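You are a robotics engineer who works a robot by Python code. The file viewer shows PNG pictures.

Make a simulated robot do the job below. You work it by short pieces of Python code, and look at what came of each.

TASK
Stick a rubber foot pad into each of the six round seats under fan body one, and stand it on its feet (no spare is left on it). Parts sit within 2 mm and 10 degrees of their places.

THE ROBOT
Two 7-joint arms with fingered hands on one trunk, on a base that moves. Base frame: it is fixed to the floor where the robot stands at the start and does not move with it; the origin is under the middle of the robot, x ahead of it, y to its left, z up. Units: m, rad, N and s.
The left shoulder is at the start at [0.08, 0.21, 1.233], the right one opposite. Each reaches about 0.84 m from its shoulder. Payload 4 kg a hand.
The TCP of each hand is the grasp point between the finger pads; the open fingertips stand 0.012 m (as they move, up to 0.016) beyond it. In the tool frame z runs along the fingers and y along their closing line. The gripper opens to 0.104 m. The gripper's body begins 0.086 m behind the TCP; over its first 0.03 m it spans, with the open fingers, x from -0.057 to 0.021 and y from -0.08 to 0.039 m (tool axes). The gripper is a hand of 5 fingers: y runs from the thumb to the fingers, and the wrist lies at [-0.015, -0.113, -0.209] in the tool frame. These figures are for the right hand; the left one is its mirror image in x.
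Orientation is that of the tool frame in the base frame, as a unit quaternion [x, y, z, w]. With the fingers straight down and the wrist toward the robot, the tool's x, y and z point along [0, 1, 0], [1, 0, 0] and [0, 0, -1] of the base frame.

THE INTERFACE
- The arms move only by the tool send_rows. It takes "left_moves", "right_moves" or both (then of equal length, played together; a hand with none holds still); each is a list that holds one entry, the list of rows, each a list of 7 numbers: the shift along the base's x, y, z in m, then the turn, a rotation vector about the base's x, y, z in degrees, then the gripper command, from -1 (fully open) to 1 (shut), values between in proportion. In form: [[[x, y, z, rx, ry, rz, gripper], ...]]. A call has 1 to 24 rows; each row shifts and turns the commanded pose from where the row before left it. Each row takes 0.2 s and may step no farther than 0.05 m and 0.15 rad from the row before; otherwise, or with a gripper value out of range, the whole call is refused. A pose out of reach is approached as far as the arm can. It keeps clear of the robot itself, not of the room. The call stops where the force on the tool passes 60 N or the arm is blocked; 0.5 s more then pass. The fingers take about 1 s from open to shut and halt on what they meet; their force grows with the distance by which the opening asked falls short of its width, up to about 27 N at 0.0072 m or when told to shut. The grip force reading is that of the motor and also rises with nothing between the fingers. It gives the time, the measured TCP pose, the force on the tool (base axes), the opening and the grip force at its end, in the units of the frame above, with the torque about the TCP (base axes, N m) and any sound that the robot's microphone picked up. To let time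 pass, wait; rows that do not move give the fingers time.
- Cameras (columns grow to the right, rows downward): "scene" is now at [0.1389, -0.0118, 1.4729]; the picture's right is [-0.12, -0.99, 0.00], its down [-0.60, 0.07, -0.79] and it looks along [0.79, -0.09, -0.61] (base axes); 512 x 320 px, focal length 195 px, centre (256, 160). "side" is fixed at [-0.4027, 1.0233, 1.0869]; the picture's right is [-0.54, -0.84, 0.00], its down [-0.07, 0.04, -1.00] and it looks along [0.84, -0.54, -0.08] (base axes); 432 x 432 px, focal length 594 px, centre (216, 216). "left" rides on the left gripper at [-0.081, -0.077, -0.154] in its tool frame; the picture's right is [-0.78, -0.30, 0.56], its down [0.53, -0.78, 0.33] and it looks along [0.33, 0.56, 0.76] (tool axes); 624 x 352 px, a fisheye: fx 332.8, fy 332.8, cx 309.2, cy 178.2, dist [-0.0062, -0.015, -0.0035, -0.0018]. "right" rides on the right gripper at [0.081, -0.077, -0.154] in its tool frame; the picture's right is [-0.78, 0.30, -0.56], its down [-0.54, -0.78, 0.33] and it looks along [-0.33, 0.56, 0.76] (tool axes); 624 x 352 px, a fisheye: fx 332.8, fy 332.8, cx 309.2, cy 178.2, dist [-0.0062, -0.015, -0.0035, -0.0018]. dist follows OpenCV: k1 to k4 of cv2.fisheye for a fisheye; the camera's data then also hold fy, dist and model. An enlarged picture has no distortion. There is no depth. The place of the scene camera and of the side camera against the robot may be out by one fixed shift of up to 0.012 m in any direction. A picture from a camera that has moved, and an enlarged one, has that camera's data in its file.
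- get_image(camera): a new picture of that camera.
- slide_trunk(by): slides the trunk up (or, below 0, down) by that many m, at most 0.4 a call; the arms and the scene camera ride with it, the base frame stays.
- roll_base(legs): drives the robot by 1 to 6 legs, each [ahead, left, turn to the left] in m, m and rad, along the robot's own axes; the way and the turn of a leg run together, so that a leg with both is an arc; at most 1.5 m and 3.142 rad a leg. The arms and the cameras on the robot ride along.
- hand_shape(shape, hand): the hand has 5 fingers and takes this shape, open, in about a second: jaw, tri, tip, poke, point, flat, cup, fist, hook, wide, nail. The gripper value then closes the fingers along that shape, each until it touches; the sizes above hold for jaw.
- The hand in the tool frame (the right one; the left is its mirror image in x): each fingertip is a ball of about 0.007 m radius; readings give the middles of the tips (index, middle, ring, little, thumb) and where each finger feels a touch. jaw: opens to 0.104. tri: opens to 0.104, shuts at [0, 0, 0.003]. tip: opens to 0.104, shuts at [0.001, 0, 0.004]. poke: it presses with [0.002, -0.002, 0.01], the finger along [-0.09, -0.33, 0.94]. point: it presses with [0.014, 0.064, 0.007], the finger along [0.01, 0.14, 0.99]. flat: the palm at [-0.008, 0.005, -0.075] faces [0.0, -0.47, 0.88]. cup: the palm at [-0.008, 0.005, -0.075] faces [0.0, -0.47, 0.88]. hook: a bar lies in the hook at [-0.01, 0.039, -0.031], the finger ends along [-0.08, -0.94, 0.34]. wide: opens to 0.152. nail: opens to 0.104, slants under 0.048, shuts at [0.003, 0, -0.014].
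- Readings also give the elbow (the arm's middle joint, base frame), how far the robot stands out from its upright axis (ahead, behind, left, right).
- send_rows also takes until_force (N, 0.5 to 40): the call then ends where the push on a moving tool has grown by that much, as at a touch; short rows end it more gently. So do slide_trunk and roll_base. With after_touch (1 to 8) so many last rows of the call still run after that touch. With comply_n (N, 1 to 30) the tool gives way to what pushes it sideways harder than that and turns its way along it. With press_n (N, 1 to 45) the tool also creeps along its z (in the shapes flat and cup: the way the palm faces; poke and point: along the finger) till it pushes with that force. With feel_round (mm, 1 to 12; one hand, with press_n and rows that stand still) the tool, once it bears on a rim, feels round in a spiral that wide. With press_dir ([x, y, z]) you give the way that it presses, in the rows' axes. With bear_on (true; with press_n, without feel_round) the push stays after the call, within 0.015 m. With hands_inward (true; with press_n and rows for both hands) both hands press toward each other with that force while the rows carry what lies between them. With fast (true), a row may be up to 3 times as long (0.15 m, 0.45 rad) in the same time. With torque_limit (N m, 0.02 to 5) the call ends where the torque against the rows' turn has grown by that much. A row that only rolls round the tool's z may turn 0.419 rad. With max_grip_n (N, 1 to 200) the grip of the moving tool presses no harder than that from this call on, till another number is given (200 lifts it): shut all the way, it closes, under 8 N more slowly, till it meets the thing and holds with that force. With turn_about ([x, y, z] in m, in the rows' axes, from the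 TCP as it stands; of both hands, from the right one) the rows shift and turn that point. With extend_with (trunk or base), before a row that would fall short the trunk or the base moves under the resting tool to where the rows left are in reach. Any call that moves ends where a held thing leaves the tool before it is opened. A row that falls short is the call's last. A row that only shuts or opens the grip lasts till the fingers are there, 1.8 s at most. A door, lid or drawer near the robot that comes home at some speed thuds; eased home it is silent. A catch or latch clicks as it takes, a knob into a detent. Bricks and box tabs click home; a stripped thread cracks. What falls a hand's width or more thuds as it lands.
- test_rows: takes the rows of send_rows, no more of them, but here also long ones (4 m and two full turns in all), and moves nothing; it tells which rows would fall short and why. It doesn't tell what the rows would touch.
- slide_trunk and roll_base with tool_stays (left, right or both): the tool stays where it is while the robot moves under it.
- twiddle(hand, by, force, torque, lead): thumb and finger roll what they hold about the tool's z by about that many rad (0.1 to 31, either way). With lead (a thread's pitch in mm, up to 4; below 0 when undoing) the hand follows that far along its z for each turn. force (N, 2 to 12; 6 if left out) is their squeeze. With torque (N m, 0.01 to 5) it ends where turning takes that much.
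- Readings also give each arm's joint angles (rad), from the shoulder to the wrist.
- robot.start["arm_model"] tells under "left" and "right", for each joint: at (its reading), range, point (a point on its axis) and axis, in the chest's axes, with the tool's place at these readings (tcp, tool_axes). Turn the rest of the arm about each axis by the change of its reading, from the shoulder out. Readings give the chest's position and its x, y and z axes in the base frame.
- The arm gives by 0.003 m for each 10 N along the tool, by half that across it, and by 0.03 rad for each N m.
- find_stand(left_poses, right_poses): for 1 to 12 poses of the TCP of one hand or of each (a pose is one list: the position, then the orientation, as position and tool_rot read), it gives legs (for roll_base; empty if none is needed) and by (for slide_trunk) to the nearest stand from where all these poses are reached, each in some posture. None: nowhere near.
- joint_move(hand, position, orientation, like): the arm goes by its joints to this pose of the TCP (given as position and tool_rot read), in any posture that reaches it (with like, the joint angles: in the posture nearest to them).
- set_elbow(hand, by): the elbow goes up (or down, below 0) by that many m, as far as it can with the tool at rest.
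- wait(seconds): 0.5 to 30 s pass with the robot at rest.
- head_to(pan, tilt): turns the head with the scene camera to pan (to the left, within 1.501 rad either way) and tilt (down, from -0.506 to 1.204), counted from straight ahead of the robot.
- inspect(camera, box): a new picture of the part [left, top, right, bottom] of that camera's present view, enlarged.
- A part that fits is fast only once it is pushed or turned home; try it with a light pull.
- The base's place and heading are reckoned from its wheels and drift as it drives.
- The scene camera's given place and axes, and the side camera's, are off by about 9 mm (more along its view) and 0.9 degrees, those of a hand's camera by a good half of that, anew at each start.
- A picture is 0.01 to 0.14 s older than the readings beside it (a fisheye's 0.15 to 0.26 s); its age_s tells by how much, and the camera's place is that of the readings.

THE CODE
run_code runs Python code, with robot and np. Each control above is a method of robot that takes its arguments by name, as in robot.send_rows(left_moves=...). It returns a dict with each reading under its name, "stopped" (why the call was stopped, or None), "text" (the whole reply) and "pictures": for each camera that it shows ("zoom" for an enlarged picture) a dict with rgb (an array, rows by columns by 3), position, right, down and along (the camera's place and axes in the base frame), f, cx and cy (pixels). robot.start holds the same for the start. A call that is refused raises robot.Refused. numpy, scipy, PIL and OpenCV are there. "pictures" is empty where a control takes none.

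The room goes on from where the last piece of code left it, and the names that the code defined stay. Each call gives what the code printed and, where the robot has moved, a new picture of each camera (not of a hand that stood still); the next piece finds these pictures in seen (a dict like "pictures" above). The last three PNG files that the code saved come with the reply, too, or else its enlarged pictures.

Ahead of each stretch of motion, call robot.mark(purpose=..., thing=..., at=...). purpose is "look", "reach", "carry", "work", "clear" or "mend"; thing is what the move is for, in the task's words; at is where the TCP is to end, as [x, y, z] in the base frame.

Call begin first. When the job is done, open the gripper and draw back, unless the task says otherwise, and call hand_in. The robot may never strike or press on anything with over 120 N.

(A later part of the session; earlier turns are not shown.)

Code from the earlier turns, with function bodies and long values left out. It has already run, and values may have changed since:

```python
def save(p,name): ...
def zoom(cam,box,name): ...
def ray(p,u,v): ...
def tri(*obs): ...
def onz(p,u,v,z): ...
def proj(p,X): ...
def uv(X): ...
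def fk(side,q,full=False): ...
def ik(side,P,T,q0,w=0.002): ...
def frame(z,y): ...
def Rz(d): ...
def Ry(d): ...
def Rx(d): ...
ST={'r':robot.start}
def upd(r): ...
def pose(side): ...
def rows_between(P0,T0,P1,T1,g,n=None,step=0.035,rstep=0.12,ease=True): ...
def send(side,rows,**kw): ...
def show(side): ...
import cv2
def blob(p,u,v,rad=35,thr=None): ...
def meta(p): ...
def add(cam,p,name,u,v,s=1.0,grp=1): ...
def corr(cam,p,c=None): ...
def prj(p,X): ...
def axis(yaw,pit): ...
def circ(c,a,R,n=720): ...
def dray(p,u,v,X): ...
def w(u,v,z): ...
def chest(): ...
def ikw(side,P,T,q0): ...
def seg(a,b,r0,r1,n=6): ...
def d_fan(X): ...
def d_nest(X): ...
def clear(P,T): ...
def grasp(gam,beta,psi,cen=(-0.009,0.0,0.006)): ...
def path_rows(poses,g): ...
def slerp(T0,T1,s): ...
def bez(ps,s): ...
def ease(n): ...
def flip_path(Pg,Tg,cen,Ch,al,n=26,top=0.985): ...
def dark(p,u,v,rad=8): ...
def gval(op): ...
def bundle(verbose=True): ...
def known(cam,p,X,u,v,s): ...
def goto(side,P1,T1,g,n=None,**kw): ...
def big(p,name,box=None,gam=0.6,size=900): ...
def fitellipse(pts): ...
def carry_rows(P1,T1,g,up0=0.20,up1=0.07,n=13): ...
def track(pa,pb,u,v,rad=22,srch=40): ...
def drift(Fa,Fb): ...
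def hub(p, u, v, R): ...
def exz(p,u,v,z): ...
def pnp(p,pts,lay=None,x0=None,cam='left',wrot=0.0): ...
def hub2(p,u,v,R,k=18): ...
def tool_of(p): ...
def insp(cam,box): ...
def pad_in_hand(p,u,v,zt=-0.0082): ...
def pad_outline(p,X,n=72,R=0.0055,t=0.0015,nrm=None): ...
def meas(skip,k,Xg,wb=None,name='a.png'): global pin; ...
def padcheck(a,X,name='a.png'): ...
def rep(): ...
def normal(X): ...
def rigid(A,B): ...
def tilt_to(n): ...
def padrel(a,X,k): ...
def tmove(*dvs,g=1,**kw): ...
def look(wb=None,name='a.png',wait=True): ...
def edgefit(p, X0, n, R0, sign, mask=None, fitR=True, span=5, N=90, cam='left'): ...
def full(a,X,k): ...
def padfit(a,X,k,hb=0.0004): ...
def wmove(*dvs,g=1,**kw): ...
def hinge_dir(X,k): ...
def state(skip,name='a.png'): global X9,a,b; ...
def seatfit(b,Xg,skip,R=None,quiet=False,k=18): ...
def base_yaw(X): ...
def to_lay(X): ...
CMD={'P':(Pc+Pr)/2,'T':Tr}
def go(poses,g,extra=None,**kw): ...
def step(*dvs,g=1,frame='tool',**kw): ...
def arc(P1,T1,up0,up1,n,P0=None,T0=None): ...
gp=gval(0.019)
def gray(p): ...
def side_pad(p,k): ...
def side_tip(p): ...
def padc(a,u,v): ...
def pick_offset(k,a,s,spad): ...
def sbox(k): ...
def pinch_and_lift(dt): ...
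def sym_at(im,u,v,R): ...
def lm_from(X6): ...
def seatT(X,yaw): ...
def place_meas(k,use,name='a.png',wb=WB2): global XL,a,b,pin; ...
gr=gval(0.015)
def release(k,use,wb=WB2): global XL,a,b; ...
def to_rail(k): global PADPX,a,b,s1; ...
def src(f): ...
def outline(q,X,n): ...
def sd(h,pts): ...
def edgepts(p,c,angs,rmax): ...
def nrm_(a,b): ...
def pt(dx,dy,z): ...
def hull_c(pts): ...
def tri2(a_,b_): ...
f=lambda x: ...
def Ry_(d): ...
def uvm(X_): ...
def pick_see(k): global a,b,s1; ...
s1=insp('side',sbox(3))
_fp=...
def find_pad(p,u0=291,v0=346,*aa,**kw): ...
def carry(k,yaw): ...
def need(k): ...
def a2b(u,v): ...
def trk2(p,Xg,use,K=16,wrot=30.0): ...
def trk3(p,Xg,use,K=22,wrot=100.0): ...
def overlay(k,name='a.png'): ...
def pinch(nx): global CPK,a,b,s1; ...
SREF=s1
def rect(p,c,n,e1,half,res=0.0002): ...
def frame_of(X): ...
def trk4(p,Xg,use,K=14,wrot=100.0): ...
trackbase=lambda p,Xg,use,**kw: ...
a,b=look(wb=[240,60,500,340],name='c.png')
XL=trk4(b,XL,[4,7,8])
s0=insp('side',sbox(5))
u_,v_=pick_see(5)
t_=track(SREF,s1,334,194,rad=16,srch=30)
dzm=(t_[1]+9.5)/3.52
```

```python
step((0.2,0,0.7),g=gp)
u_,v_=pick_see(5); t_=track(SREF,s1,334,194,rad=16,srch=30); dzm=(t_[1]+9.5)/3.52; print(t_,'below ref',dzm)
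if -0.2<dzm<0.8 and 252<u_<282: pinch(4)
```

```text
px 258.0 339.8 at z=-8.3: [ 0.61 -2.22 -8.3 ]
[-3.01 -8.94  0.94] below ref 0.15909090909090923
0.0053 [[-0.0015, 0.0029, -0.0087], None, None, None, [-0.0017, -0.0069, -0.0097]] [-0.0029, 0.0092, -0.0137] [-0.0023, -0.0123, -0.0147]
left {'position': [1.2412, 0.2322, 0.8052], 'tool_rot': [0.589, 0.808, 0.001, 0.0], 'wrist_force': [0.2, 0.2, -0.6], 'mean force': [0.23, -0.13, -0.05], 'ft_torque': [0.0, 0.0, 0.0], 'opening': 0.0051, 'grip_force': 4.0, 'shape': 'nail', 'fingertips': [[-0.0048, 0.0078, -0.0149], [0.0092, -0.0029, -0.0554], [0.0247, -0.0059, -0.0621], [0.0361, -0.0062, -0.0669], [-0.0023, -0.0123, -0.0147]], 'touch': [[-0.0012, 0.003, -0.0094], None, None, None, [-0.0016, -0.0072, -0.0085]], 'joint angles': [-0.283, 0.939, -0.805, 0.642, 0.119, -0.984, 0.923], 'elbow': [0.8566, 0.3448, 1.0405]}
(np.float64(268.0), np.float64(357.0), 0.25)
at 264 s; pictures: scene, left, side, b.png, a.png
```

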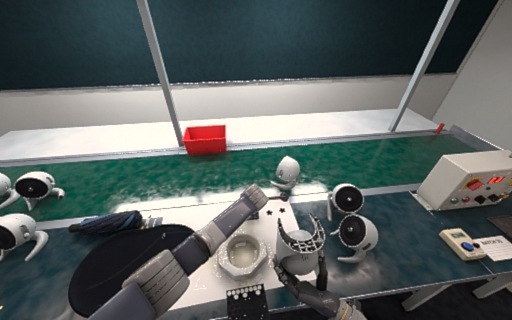

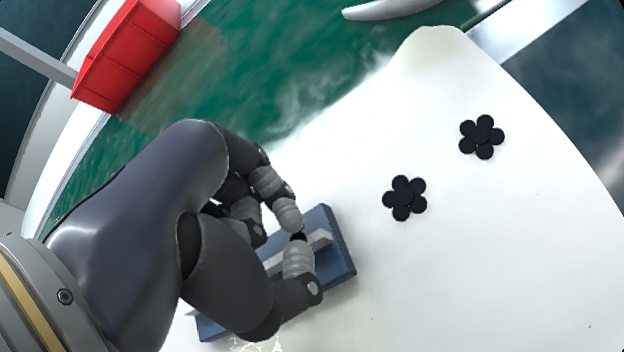

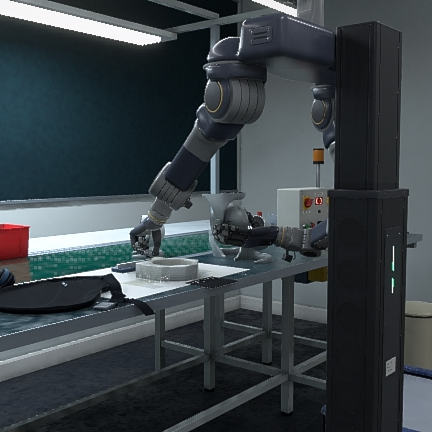

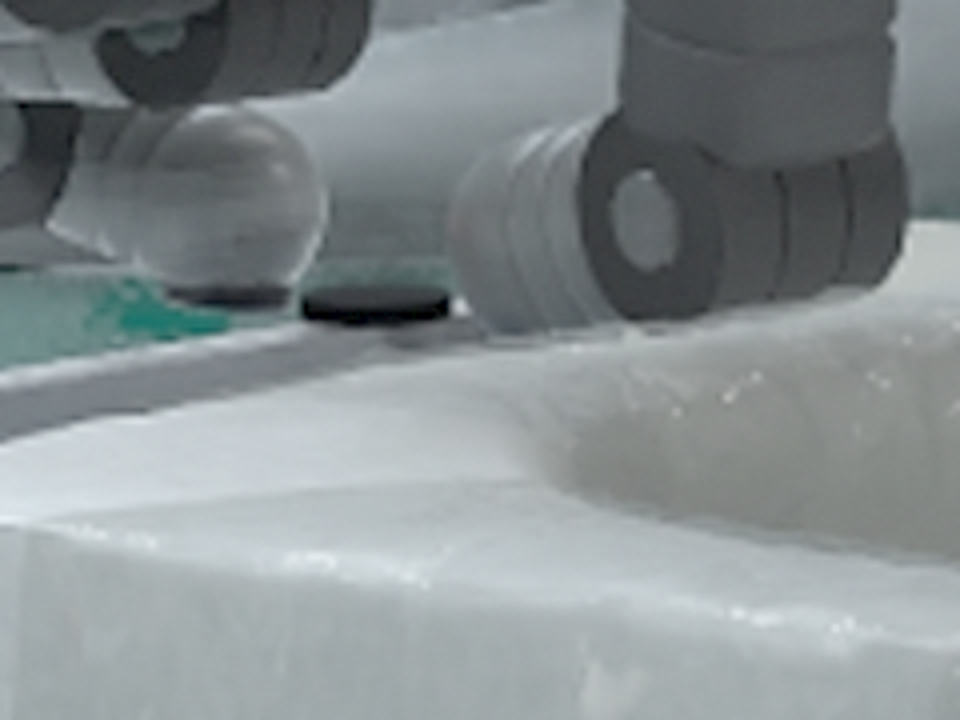

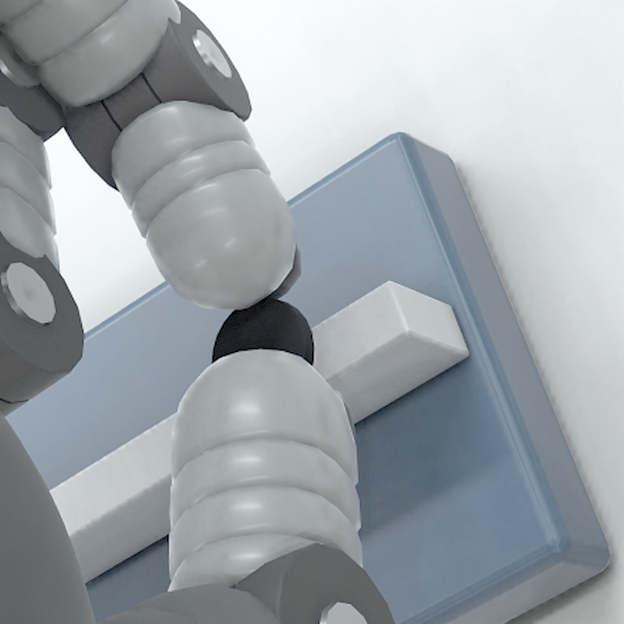

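```python
f_=_fp(a,263,356); print(f_); HOLD=[f_[0],f_[1]]; ZT=-0.0086; pin=pad_in_hand(a,f_[0],f_[1],ZT); print(pin)
carry(4,8)
a,b=look(wb=[240,60,500,340],name='c.png'); big(b,'b.png',size=936); show('left')
print((prj(corr('left',b),XL)*1.5).round(0))
```

```text
(np.float64(263.0), np.float64(357.0), 0.82)
[ 0.0005 -0.0042 -0.0086]
None 0.005
left {'position': [1.0319, 0.0291, 1.0177], 'tool_rot': [0.505, 0.863, -0.006, -0.016], 'wrist_force': [0.2, 0.5, -0.3], 'mean force': [0.09, -0.18, -0.1], 'ft_torque': [-0.02, 0.0, 0.0], 'opening': 0.005, 'grip_force': 3.9, 'shape': 'nail', 'fingertips': [[-0.0048, 0.0078, -0.0149], [0.0092, -0.0029, -0.0554], [0.0247, -0.0059, -0.0621], [0.0361, -0.0062, -0.0669], [-0.0023, -0.0123, -0.0147]], 'touch': [[-0.0011, 0.003, -0.009], None, None, None, [-0.0022, -0.0085, -0.0091]], 'joint angles': [-0.525, 1.374, -1.304, 1.285, 0.686, -1.97, 1.768], 'elbow': [0.9161, 0.2774, 1.1661]}
[[-26. 473.]
 [ 17. 664.]
 [126. 621.]
 [135. 702.]
 [253. 566.]
 [256. 317.]
 [ 72. 645.]
 [193. 596.]
 [259. 445.]
 [135. 664.]]
at 268 s; pictures: scene, left, side, c.png, b.png
```

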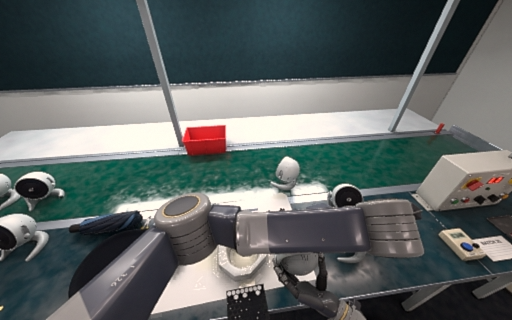

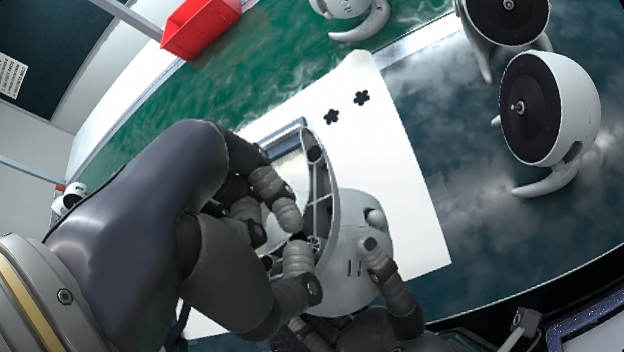

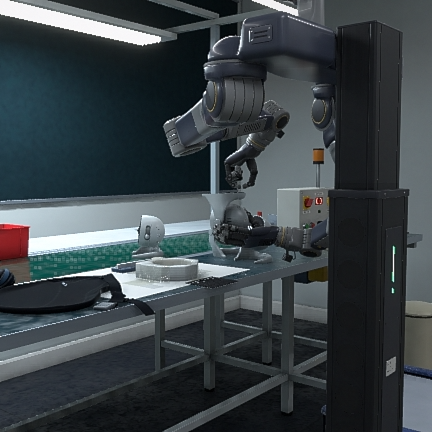

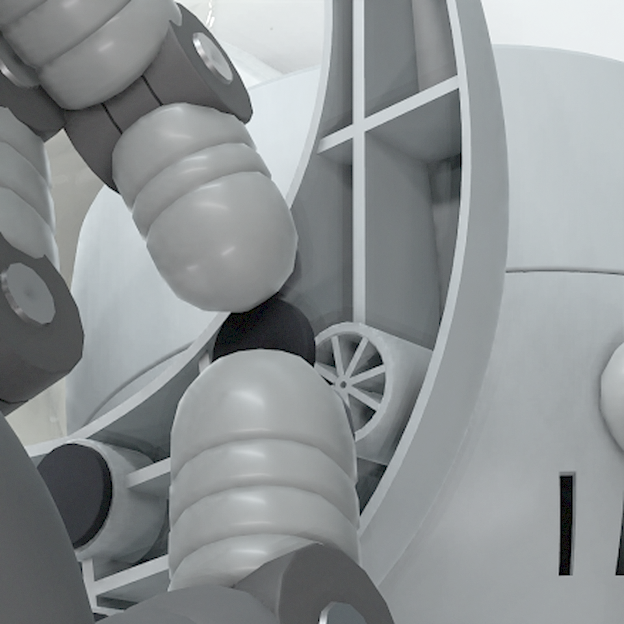

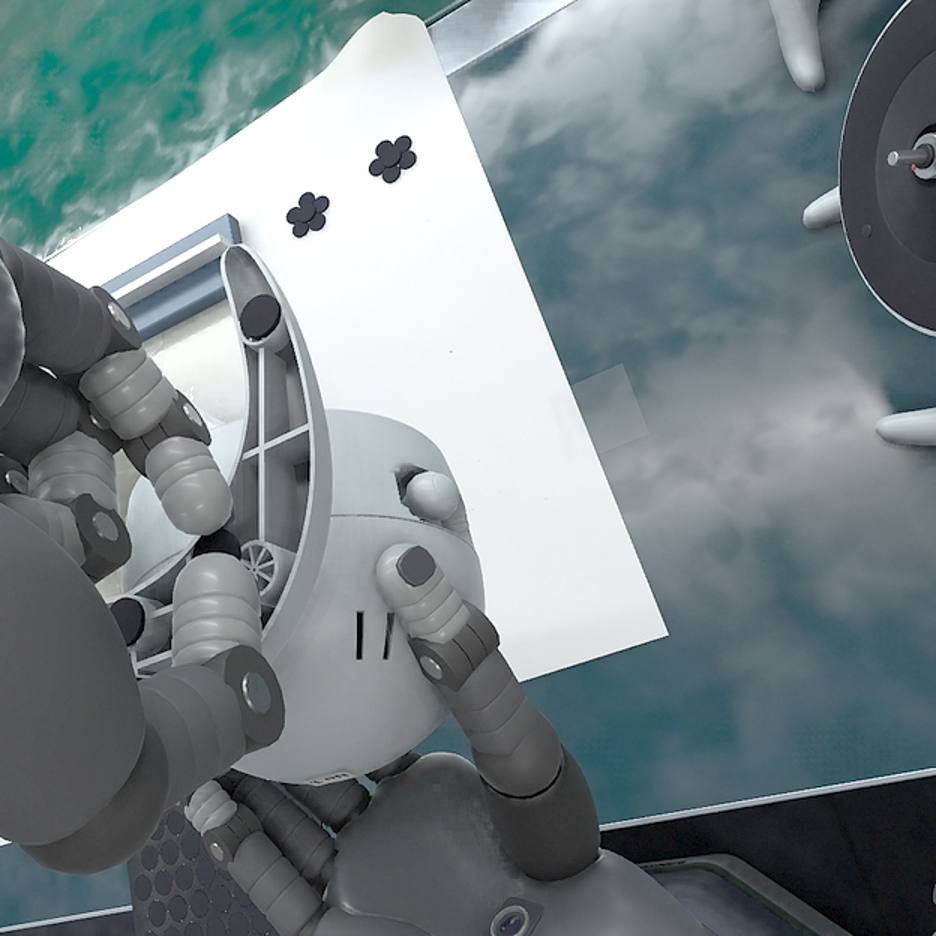

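```python
def padlay(X):
    n=normal(X[:6]); out=[]
    for k,(yw,off) in PADOFF.items():
        Tk=seatT(X,yw); out.append(X[k]+Tk[:,0]*off[0]/1000+Tk[:,1]*off[1]/1000+n*0.00115)
    return np.array(out)
PADOFF={0:(0,(0,0)),1:(0,(0,0)),2:(-45,(0,-0.6)),3:(-20,(-0.5,-0.1)),4:(8,(0,0)),5:(-85,(0.25,0.84))}
def padpx(p,Xc,n,u0=None,v0=None,k=10):
    c=prj(corr('left',p),Xc) if u0 is None else (u0,v0)
    r_=_fp(p,int(round(c[0])),int(round(c[1])),X=Xc,nrm=n+1e-6,k=k); return r_
def fit4(usehub=True,wrot=60.):
    global XL
    n=normal(XL[:6]); XE=np.r_[XL,padlay(XL)]; o={}
    c8=prj(corr('left',a),XL[8]); 
    im=cv2.GaussianBlur(gray(a),(0,0),0.8); K=26; u,v=np.round(c8).astype(int)
    M=np.array([[sym_at(im,u+a_,v+b_,26) for a_ in range(-K,K+1,2)] for b_ in range(-K,K+1,2)])
    # crossing: symmetric and bright along both ribs
    q=corr('left',a); e1=XL[5]-XL[4]; e1/=np.linalg.norm(e1); e2=np.cross(n,e1); t=np.linspace(-0.004,0.004,17)[:,None]
    off=np.r_[prj(q,XL[8]+t*e1),prj(q,XL[8]+t*e2)]-c8
    Bm=np.array([[im[np.round(v+b_+off[:,1]).astype(int),np.round(u+a_+off[:,0]).astype(int)].mean() for a_ in range(-K,K+1,2)] for b_ in range(-K,K+1,2)])
    j,i=np.unravel_index(Bm.argmax(),Bm.shape); h8=hub(a,u-K+2*i,v-K+2*j,12); o[8]=a2b(*h8[:2])
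    o_,d_=ray(q,*h8[:2]); sh=o_+d_*np.linalg.norm(XL[8]-o_)-XL[8]
    p5=padpx(b,XE[15]+sh,n,k=6); o[15]=p5
    if usehub:
        c=prj(q,XL[4]+sh); h4=hub(a,int(round(c[0])),int(round(c[1])),14); o[4]=a2b(*h4[:2]); print('hub',h4)
    p2=padpx(a,XE[12]+sh,n,k=12); 
    if p2[2]>0.45: o[12]=a2b(*p2[:2])
    X,x,e=pnp(b,o,lay=XE,wrot=wrot); XL=X[:10]
    print('x8',np.round(h8,1),'p5',p5,'p2',p2,'moved',(x[:3]*1000).round(1),np.degrees(x[3:]).round(2),'res',np.abs(e[:-3]).reshape(-1,2).max(1).round(1))
fit4(); f_=_fp(a,int(HOLD[0]),int(HOLD[1]),k=10); pin=pad_in_hand(a,f_[0],f_[1],ZT); print(f_,need(4)); overlay(4)
s3=insp('side',[222,178,254,204]); big(s3,'b.png',size=960,gam=0.7)
```

```text
hub (342.8637924194336, 384.3581840515137, np.float64(0.79))
x8 [358.5 127.4   1. ] p5 (np.float64(173.5), np.float64(211.0), 0.89) p2 (np.float64(70.0), np.float64(494.0), 0.71) moved [ 0.4  1.3 -2.6] [-0.18 -0.06 -0.83] res [0.2 0.2 0.5 0.3]
(np.float64(263.5), np.float64(355.5), 0.66) [ 1.4381  0.9681 15.121 ]
at 268 s; pictures: a.png, b.png
```

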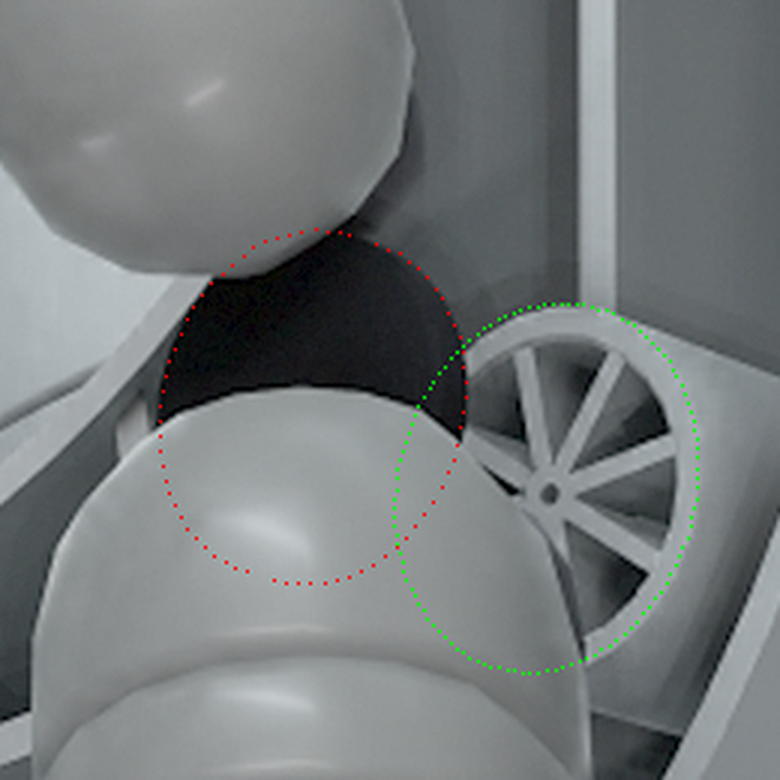

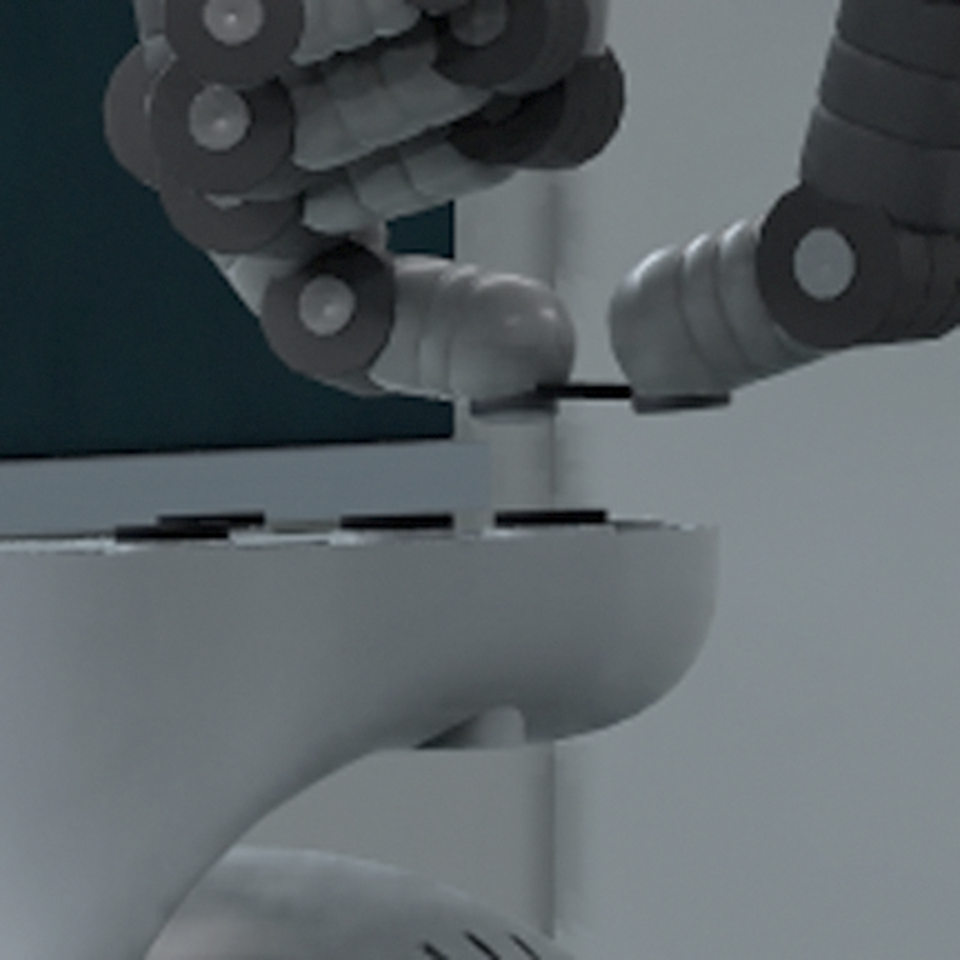

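```python
P,T=tool_of(a); q=corr('left',a); dv=XL[4]-np.array(q['position']); XL=XL-dv*(0.0028/(T[:,2]@dv)); print(need(4))
step((0,-0.2,4.5),(0,-0.2,3.7),(0,0,1.7))
a,b=look(wb=[240,60,500,340],name='c.png'); fit4(False); f_=_fp(a,int(HOLD[0]),int(HOLD[1]),k=10); pin=pad_in_hand(a,f_[0],f_[1],ZT); print(f_,need(4),ST['r']['left_mean force']); overlay(4)
s3=insp('side',[222,178,254,204]); big(s3,'b.png',size=960,gam=0.7)
```

```text
[-0.0737 -0.3476 12.321 ]
x8 [315.7  80.9   1. ] p5 (np.float64(160.0), np.float64(195.0), 0.89) p2 (np.float64(17.5), np.float64(464.5), 0.48) moved [ 1.3  1.9 -4.4] [-0.04  0.08  0.24] res [0.3 0.2 0.1]
(np.float64(262.0), np.float64(352.0), 0.52) [-0.314   2.1456  5.3855] [0.09, -0.08, -0.02]
at 269 s; pictures: scene, left, side, c.png, a.png, b.png
```

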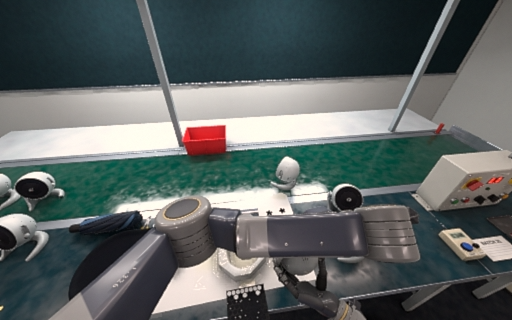

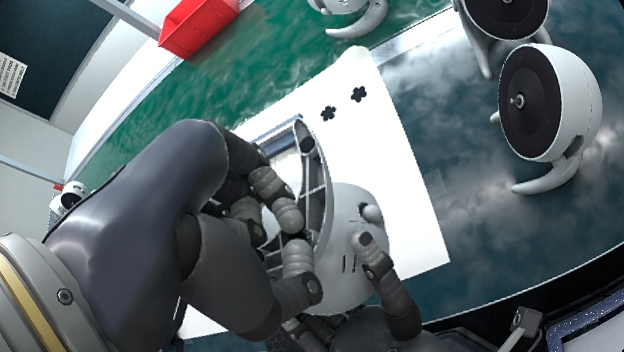

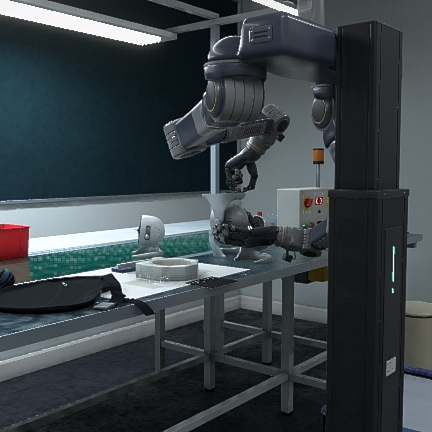

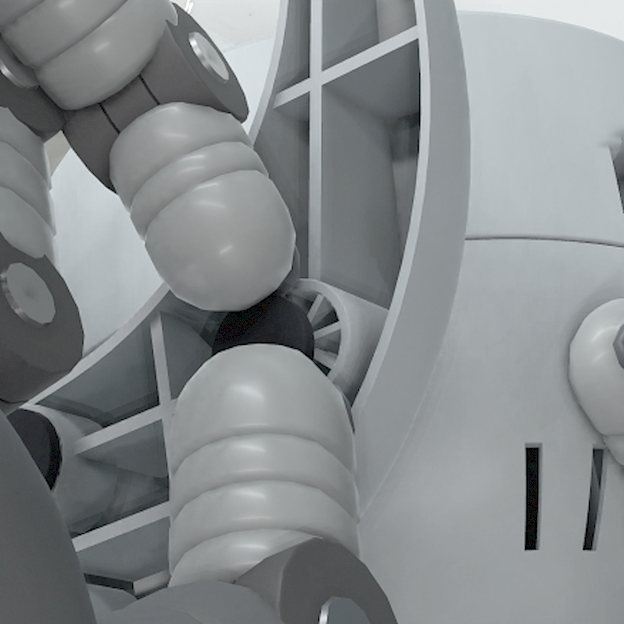

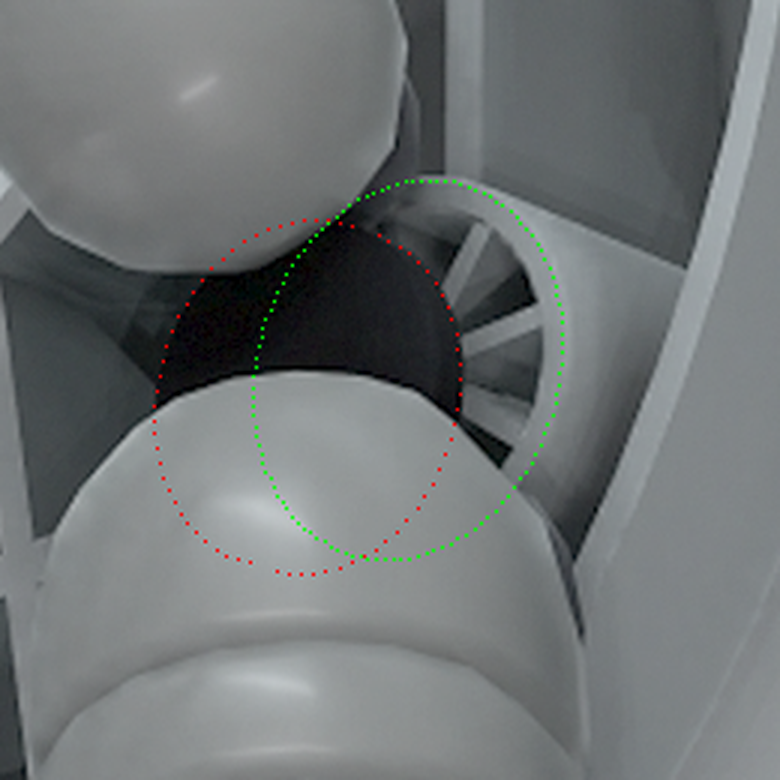

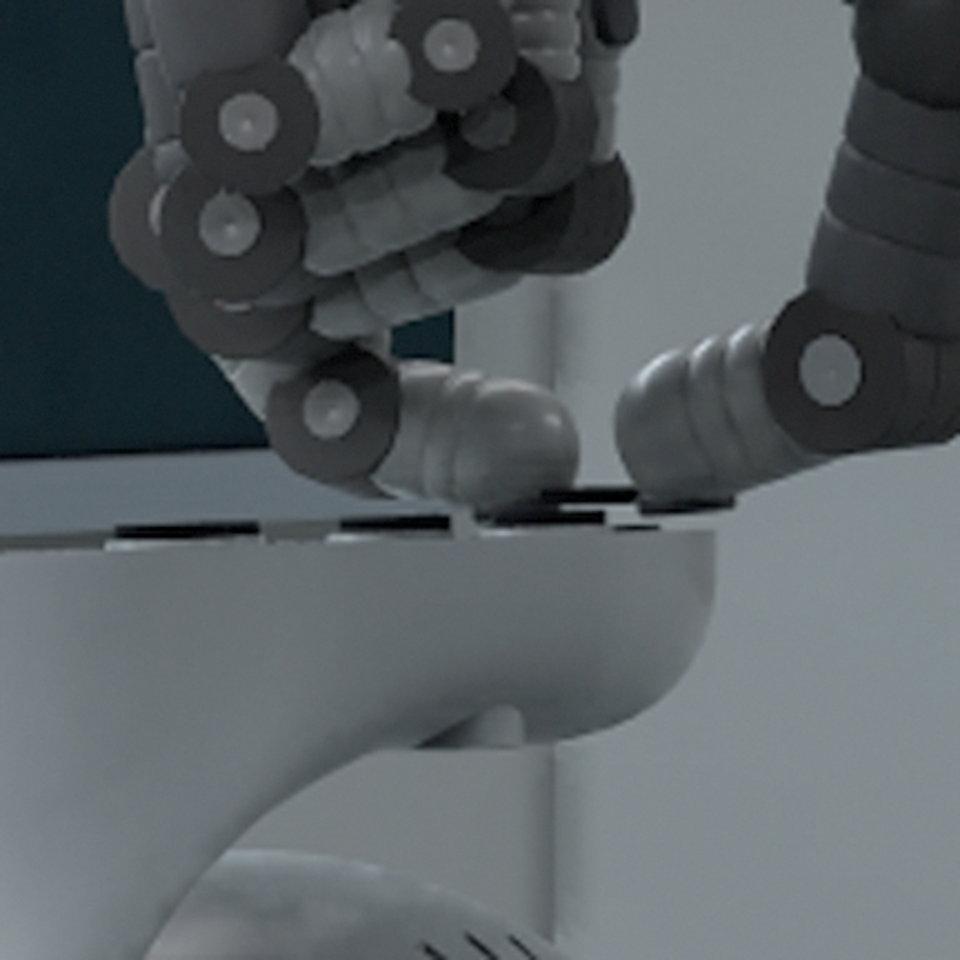

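```python
def setgap(k,gap):
    global XL
    P,T=tool_of(a); q=corr('left',a); dv=XL[k]-np.array(q['position']); XL=XL-dv*((need(k)[2]-gap)/1000/(T[:,2]@dv))
setgap(4,1.9); print(need(4))
step((-2.1,0.4,0.1))
a,b=look(wb=[240,60,500,340],name='c.png'); fit4(False); f_=_fp(a,int(HOLD[0]),int(HOLD[1])-3,k=8); pin=pad_in_hand(a,f_[0],f_[1],ZT); setgap(4,1.8); print(f_,need(4),ST['r']['left_mean force']); overlay(4)
s3=insp('side',[222,178,254,204]); big(s3,'b.png',size=960,gam=0.7)
```

```text
[-2.2768  0.3677  1.9   ]
x8 [297.5 101.1   1. ] p5 (np.float64(154.5), np.float64(201.0), 0.89) p2 (np.float64(-2.0), np.float64(481.0), 0.34) moved [ 0.1  4.8 -3.2] [ 0. -0.  0.] res [0. 0.]
(np.float64(262.5), np.float64(351.5), 0.58) [ 0.4094 -0.385   1.8   ] [0.13, 0.05, -0.33]
at 270 s; pictures: scene, side, c.png, a.png, b.png
```

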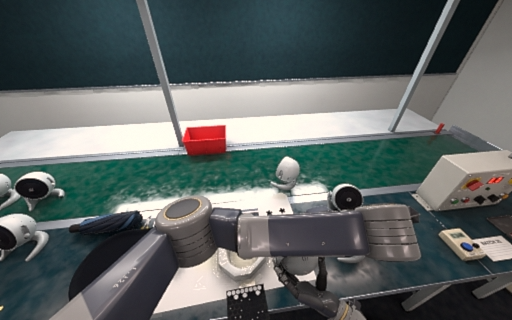

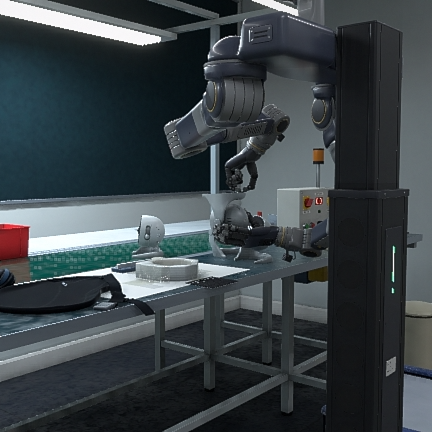

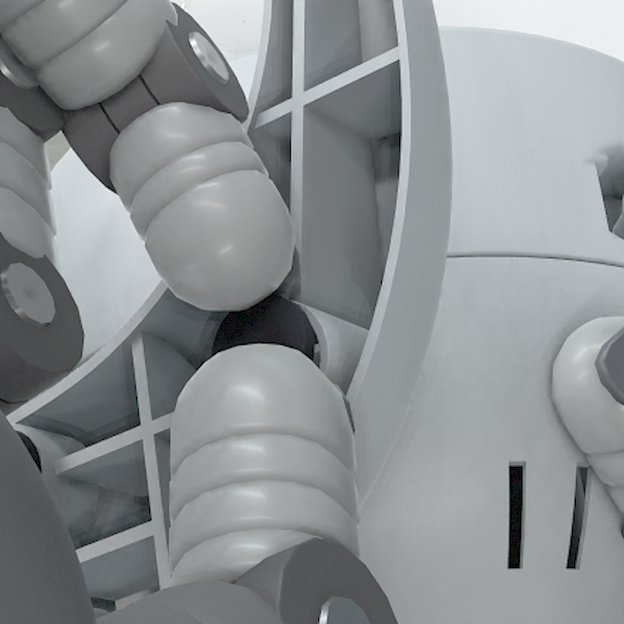

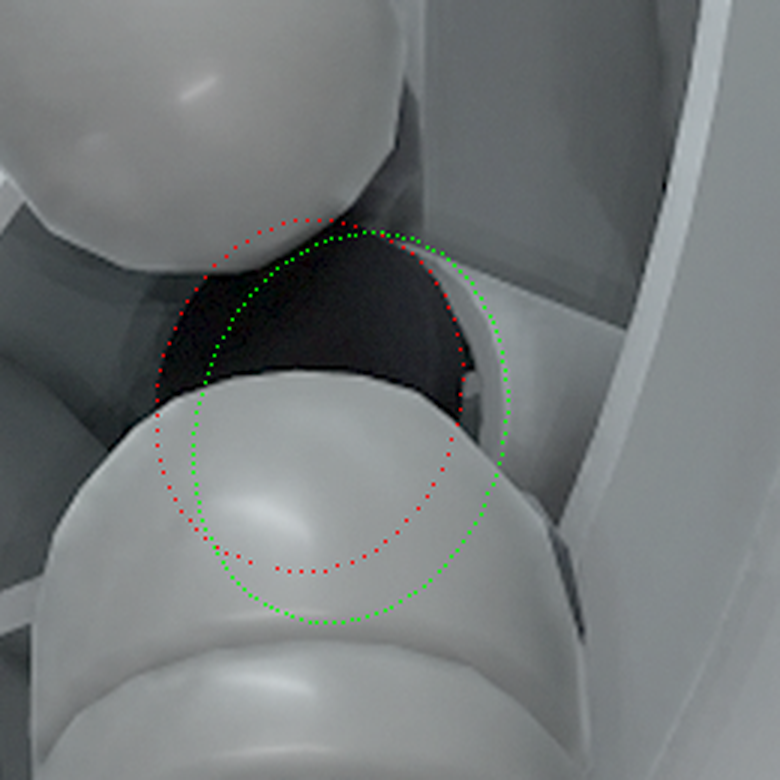

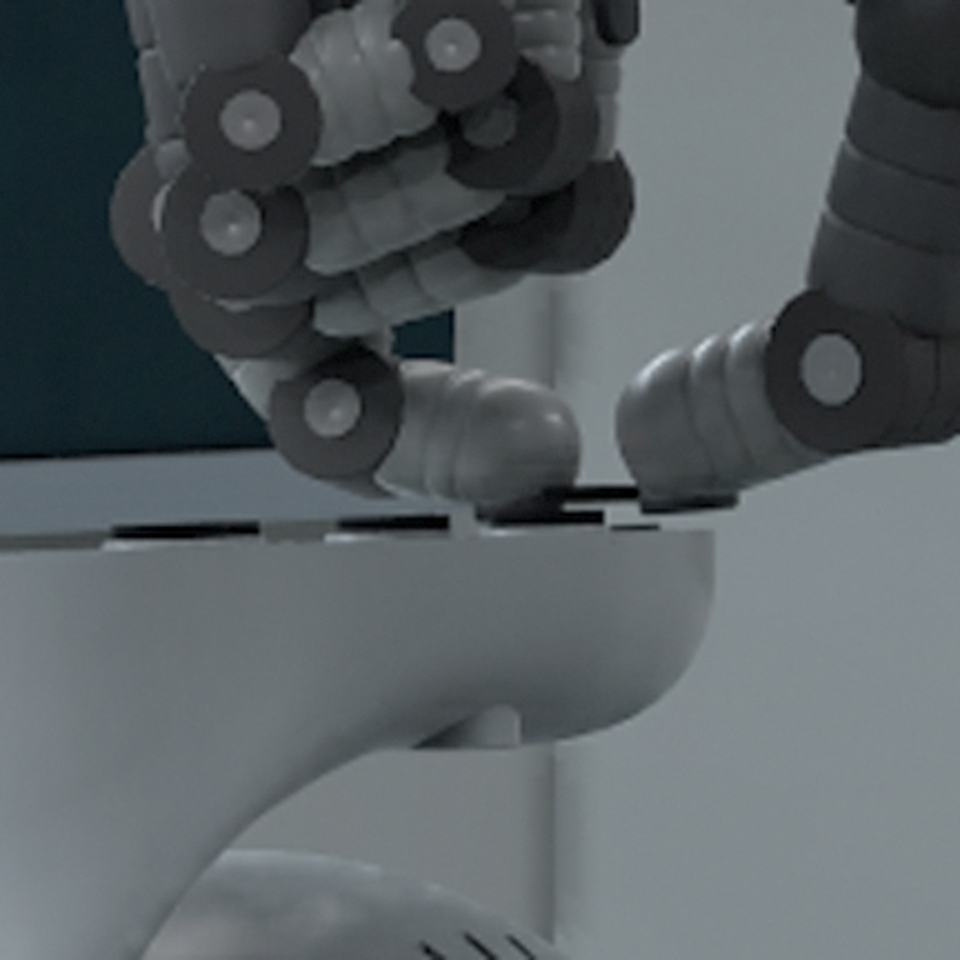

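```python
step((0.3,-0.1,0.6))
a,b=look(wb=[240,60,500,340],name='c.png'); fit4(False); s4=insp('side',[222,178,254,204]); t_=track(s3,s4,831*s3['rgb'].shape[1]//960,370*s3['rgb'].shape[1]//960,rad=16,srch=12)
gap=2.1-t_[1]*960/s3['rgb'].shape[1]/10.1; setgap(4,gap); d=need(4); print(t_,d,ST['r']['left_mean force']); overlay(4,'c.png')
if np.hypot(d[0]-0.1,d[1]-0.1)<0.9:
    robot.mark(purpose='clear',thing='rubber foot pad',at=[float(x) for x in CMD['P']+[0,0,0.007]])
    step((0,0,0),g=gval(0.009)); step((0,0,0),g=gr); step((0,0,-3),(0,0,-4),g=gr)
    a,b=look(wb=[240,60,500,340]); fit4(False); print(padfit(a,XL[:6],4))
```

```text
x8 [289.4 105.2   1. ] p5 (np.float64(153.0), np.float64(201.0), 0.9) p2 (np.float64(-9.0), np.float64(483.0), 0.18) moved [-1.8  0.6 -0.6] [-0.01  0.2  -0.28] res [0.2 0.2]
[ 2.42 -1.    0.98] [ 2.0207 -0.3019  2.32  ] [-0.04, 0.18, -0.02]
at 271 s; pictures: scene, side, c.png
```

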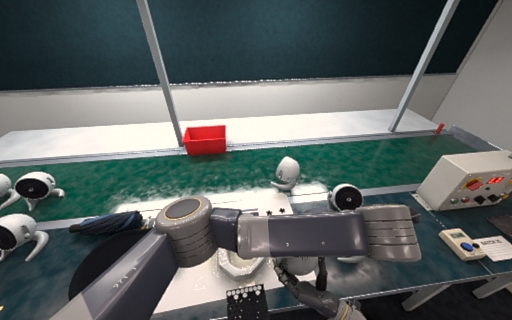

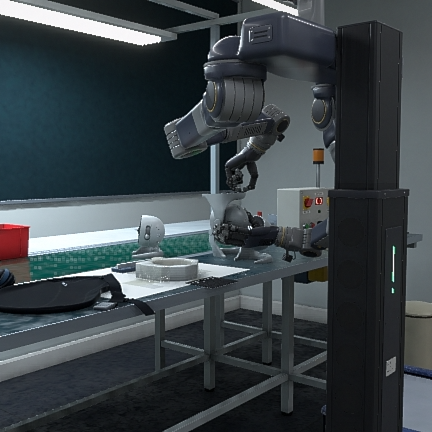

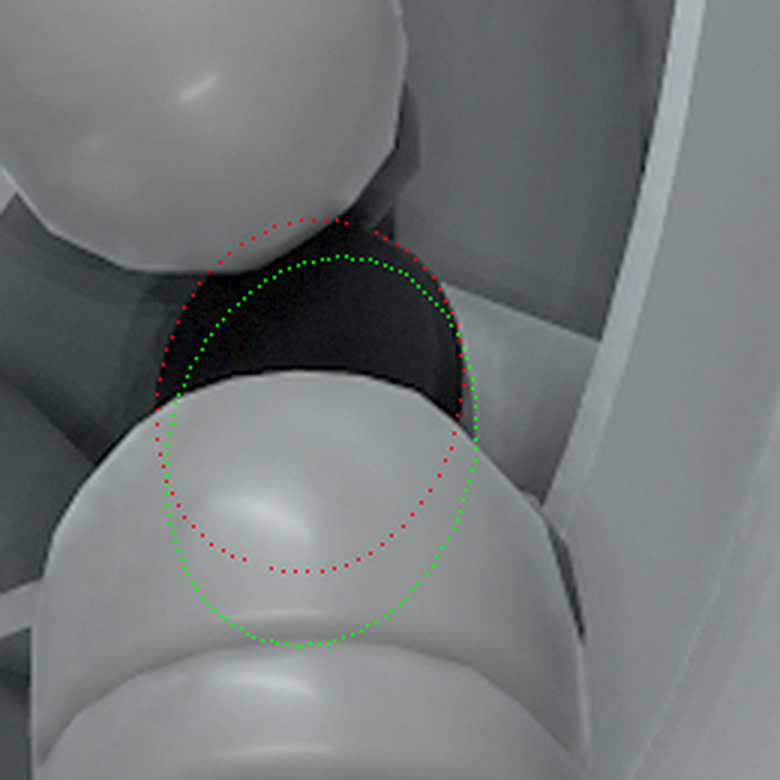

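```python
def try4(mv):
    global a,b,s4,d
    step(mv)
    a,b=look(wb=[240,60,500,340],name='c.png'); fit4(False); s4=insp('side',[222,178,254,204]); t_=track(s3,s4,831*s3['rgb'].shape[1]//960,370*s3['rgb'].shape[1]//960,rad=16,srch=12)
    gap=2.1-t_[1]*960/s3['rgb'].shape[1]/10.1; setgap(4,gap); d=need(4); print(t_,d,ST['r']['left_mean force']); overlay(4,'c.png')
    if np.hypot(d[0]-0.2,d[1]-0.1)<0.85:
        robot.mark(purpose='clear',thing='rubber foot pad',at=[float(x) for x in CMD['P']+[0,0,0.007]])
        step((0,0,0),g=gval(0.009)); step((0,0,0),g=gr); step((0,0,-3),(0,0,-4),g=gr)
        a,b=look(wb=[240,60,500,340]); fit4(False); print(padfit(a,XL[:6],4))
try4((1.4,-0.1,0.7))
```

```text
x8 [297.   91.1   1. ] p5 (np.float64(155.5), np.float64(196.5), 0.89) p2 (np.float64(-3.0), np.float64(472.0), 0.42) moved [ 1.3  1.5 -1.7] [-0.01  0.14 -0.19] res [0.2 0.2]
[1.49 2.81 0.97] [0.3788 0.1373 1.4817] [0.01, 0.06, 0.17]
x8 [353.4 121.2   1. ] p5 (np.float64(172.0), np.float64(203.0), 0.89) p2 (np.float64(60.5), np.float64(485.0), 0.14) moved [-0.4 -6.6  7.3] [ 0.   -0.03  0.05] res [0. 0.]
pad-seat [-1.79  1.68] (top [-2.24  1.8 ] bot [-1.35  1.56] coarse [-1.48  1.57] ) seat in tool [-3.6 -9.9 -5.1] tilt 2.14 px (334.6, 372.9)
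(array([-1.7904,  1.6777]), array([-3.6425, -9.918 , -5.1002]))
at 275 s; pictures: scene, left, side, c.png, a.png
```

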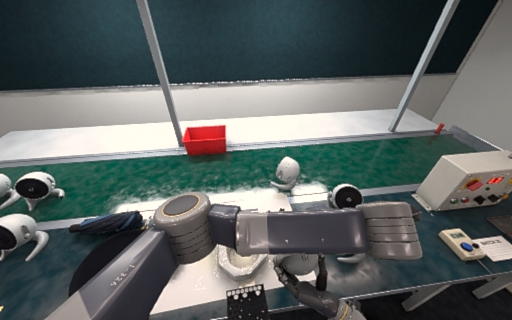

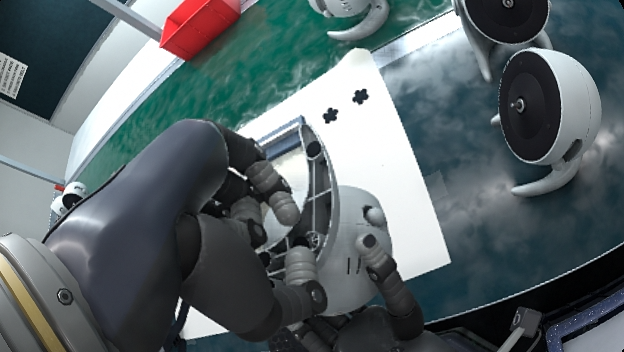

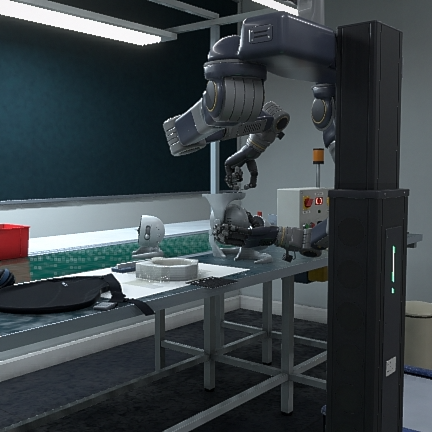

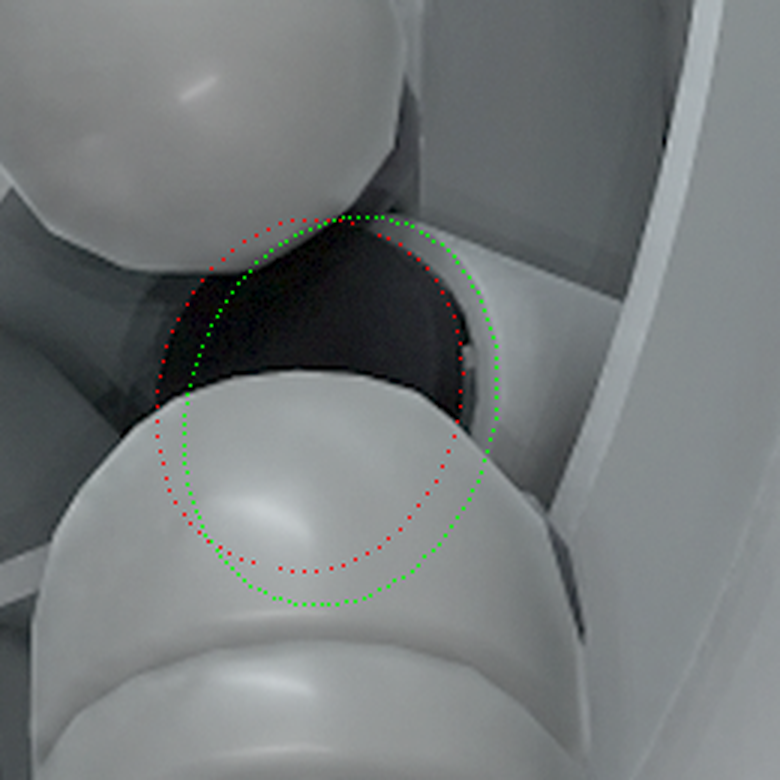

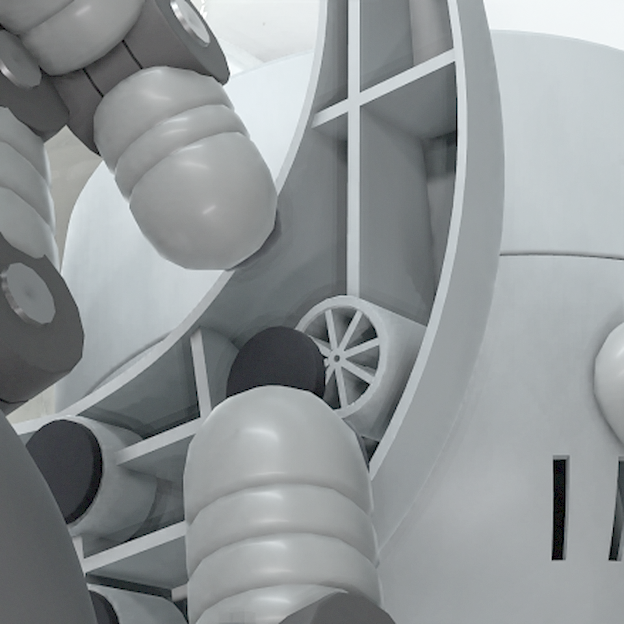

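```python
s5=insp('side',[226,182,250,200]); big(s5,'b.png',size=960,gam=0.55); show('left'); print(gr,(1-gr)/2*0.104)
z=insp('left',[280,215,330,265]); big(z,'a.png',size=800,gam=0.45)
```

```text
left {'position': [1.0324, 0.0292, 1.0136], 'tool_rot': [0.506, 0.862, -0.006, -0.016], 'wrist_force': [-0.4, -0.3, -0.4], 'mean force': [0.09, 0.11, -0.23], 'ft_torque': [0.01, 0.01, -0.02], 'opening': 0.0143, 'grip_force': 0.1, 'shape': 'nail', 'fingertips': [[-0.0028, 0.0134, -0.0126], [0.0092, -0.0029, -0.0554], [0.0247, -0.0059, -0.0621], [0.0363, -0.0058, -0.0678], [-0.0037, -0.0155, -0.0162]], 'touch': [None, None, None, None, [-0.002, -0.0106, -0.009]], 'joint angles': [-0.522, 1.377, -1.325, 1.286, 0.702, -1.958, 1.782], 'elbow': [0.9155, 0.2813, 1.1678]}
0.7115384615384615 0.015000000000000003
at 275 s; pictures: b.png, a.png
```

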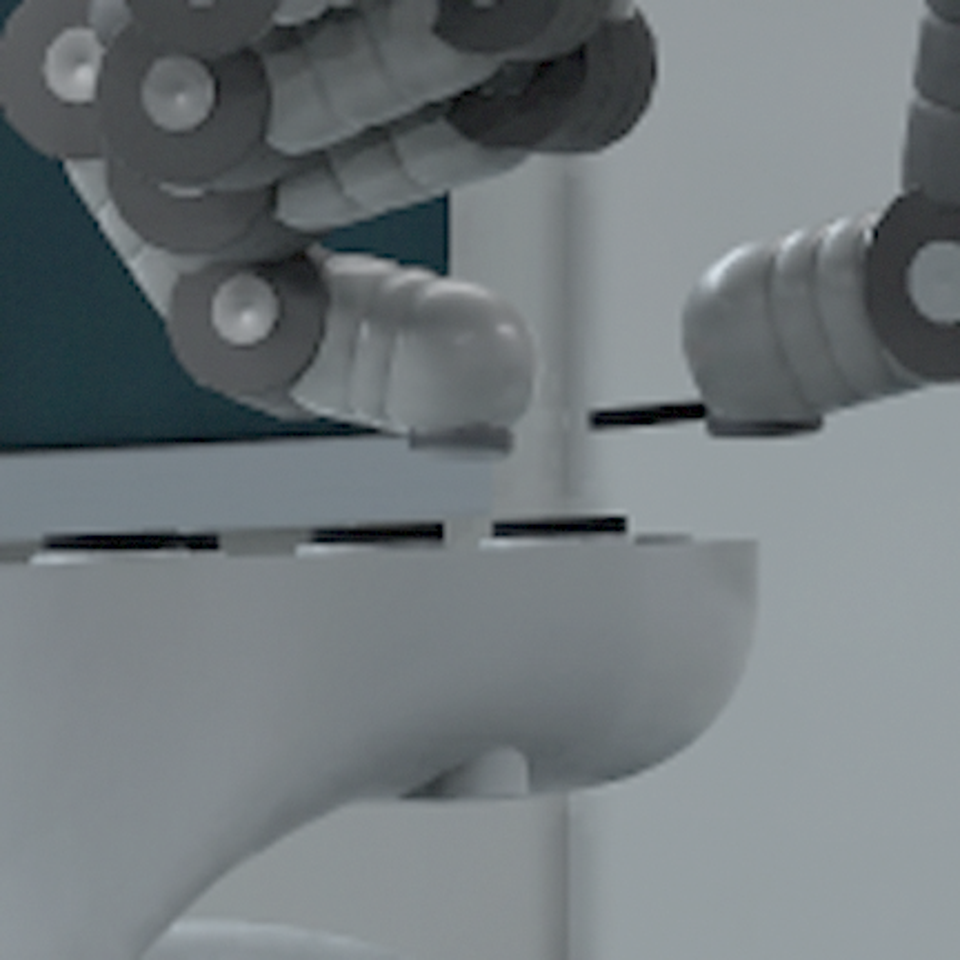

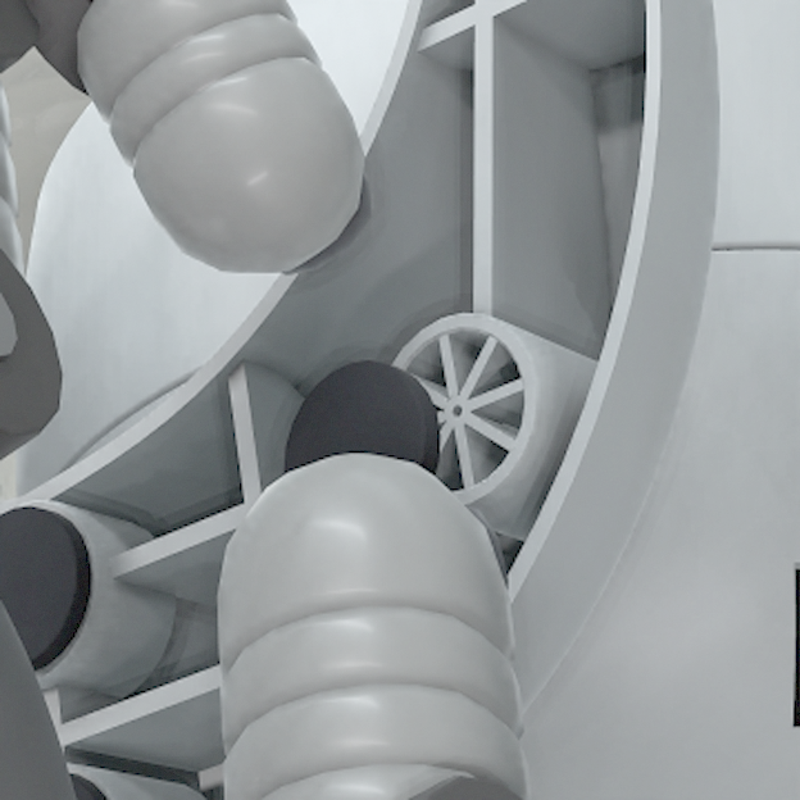

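```python
robot.mark(purpose='mend',thing='rubber foot pad',at=[float(x) for x in CMD['P']-[0,0,0.006]])
step((0,0,3.5),(0,0,2.2),g=gr)
s5=insp('side',[226,182,250,200]); big(s5,'c.png',size=960,gam=0.55)
r=step((0,0,0),g=1,max_grip_n=3)
a,b=look(wb=[240,60,500,340]); show('left'); s5=insp('side',[226,182,250,200]); big(s5,'b.png',size=960,gam=0.55)
```

```text
left {'position': [1.0319, 0.0299, 1.0082], 'tool_rot': [0.505, 0.863, -0.006, -0.016], 'wrist_force': [0.0, 1.4, -0.4], 'mean force': [-0.2, -0.09, -0.28], 'ft_torque': [-0.01, 0.02, 0.0], 'opening': 0.0, 'grip_force': 3.0, 'shape': 'nail', 'fingertips': [[-0.005, 0.0031, -0.0138], [0.0086, -0.0042, -0.0519], [0.0253, -0.0066, -0.0588], [0.0365, -0.008, -0.0653], [-0.002, -0.0086, -0.0152]], 'joint angles': [-0.52, 1.365, -1.33, 1.288, 0.693, -1.95, 1.787], 'elbow': [0.9112, 0.2832, 1.1656]}
at 278 s; pictures: scene, left, side, c.png, a.png, b.png
```

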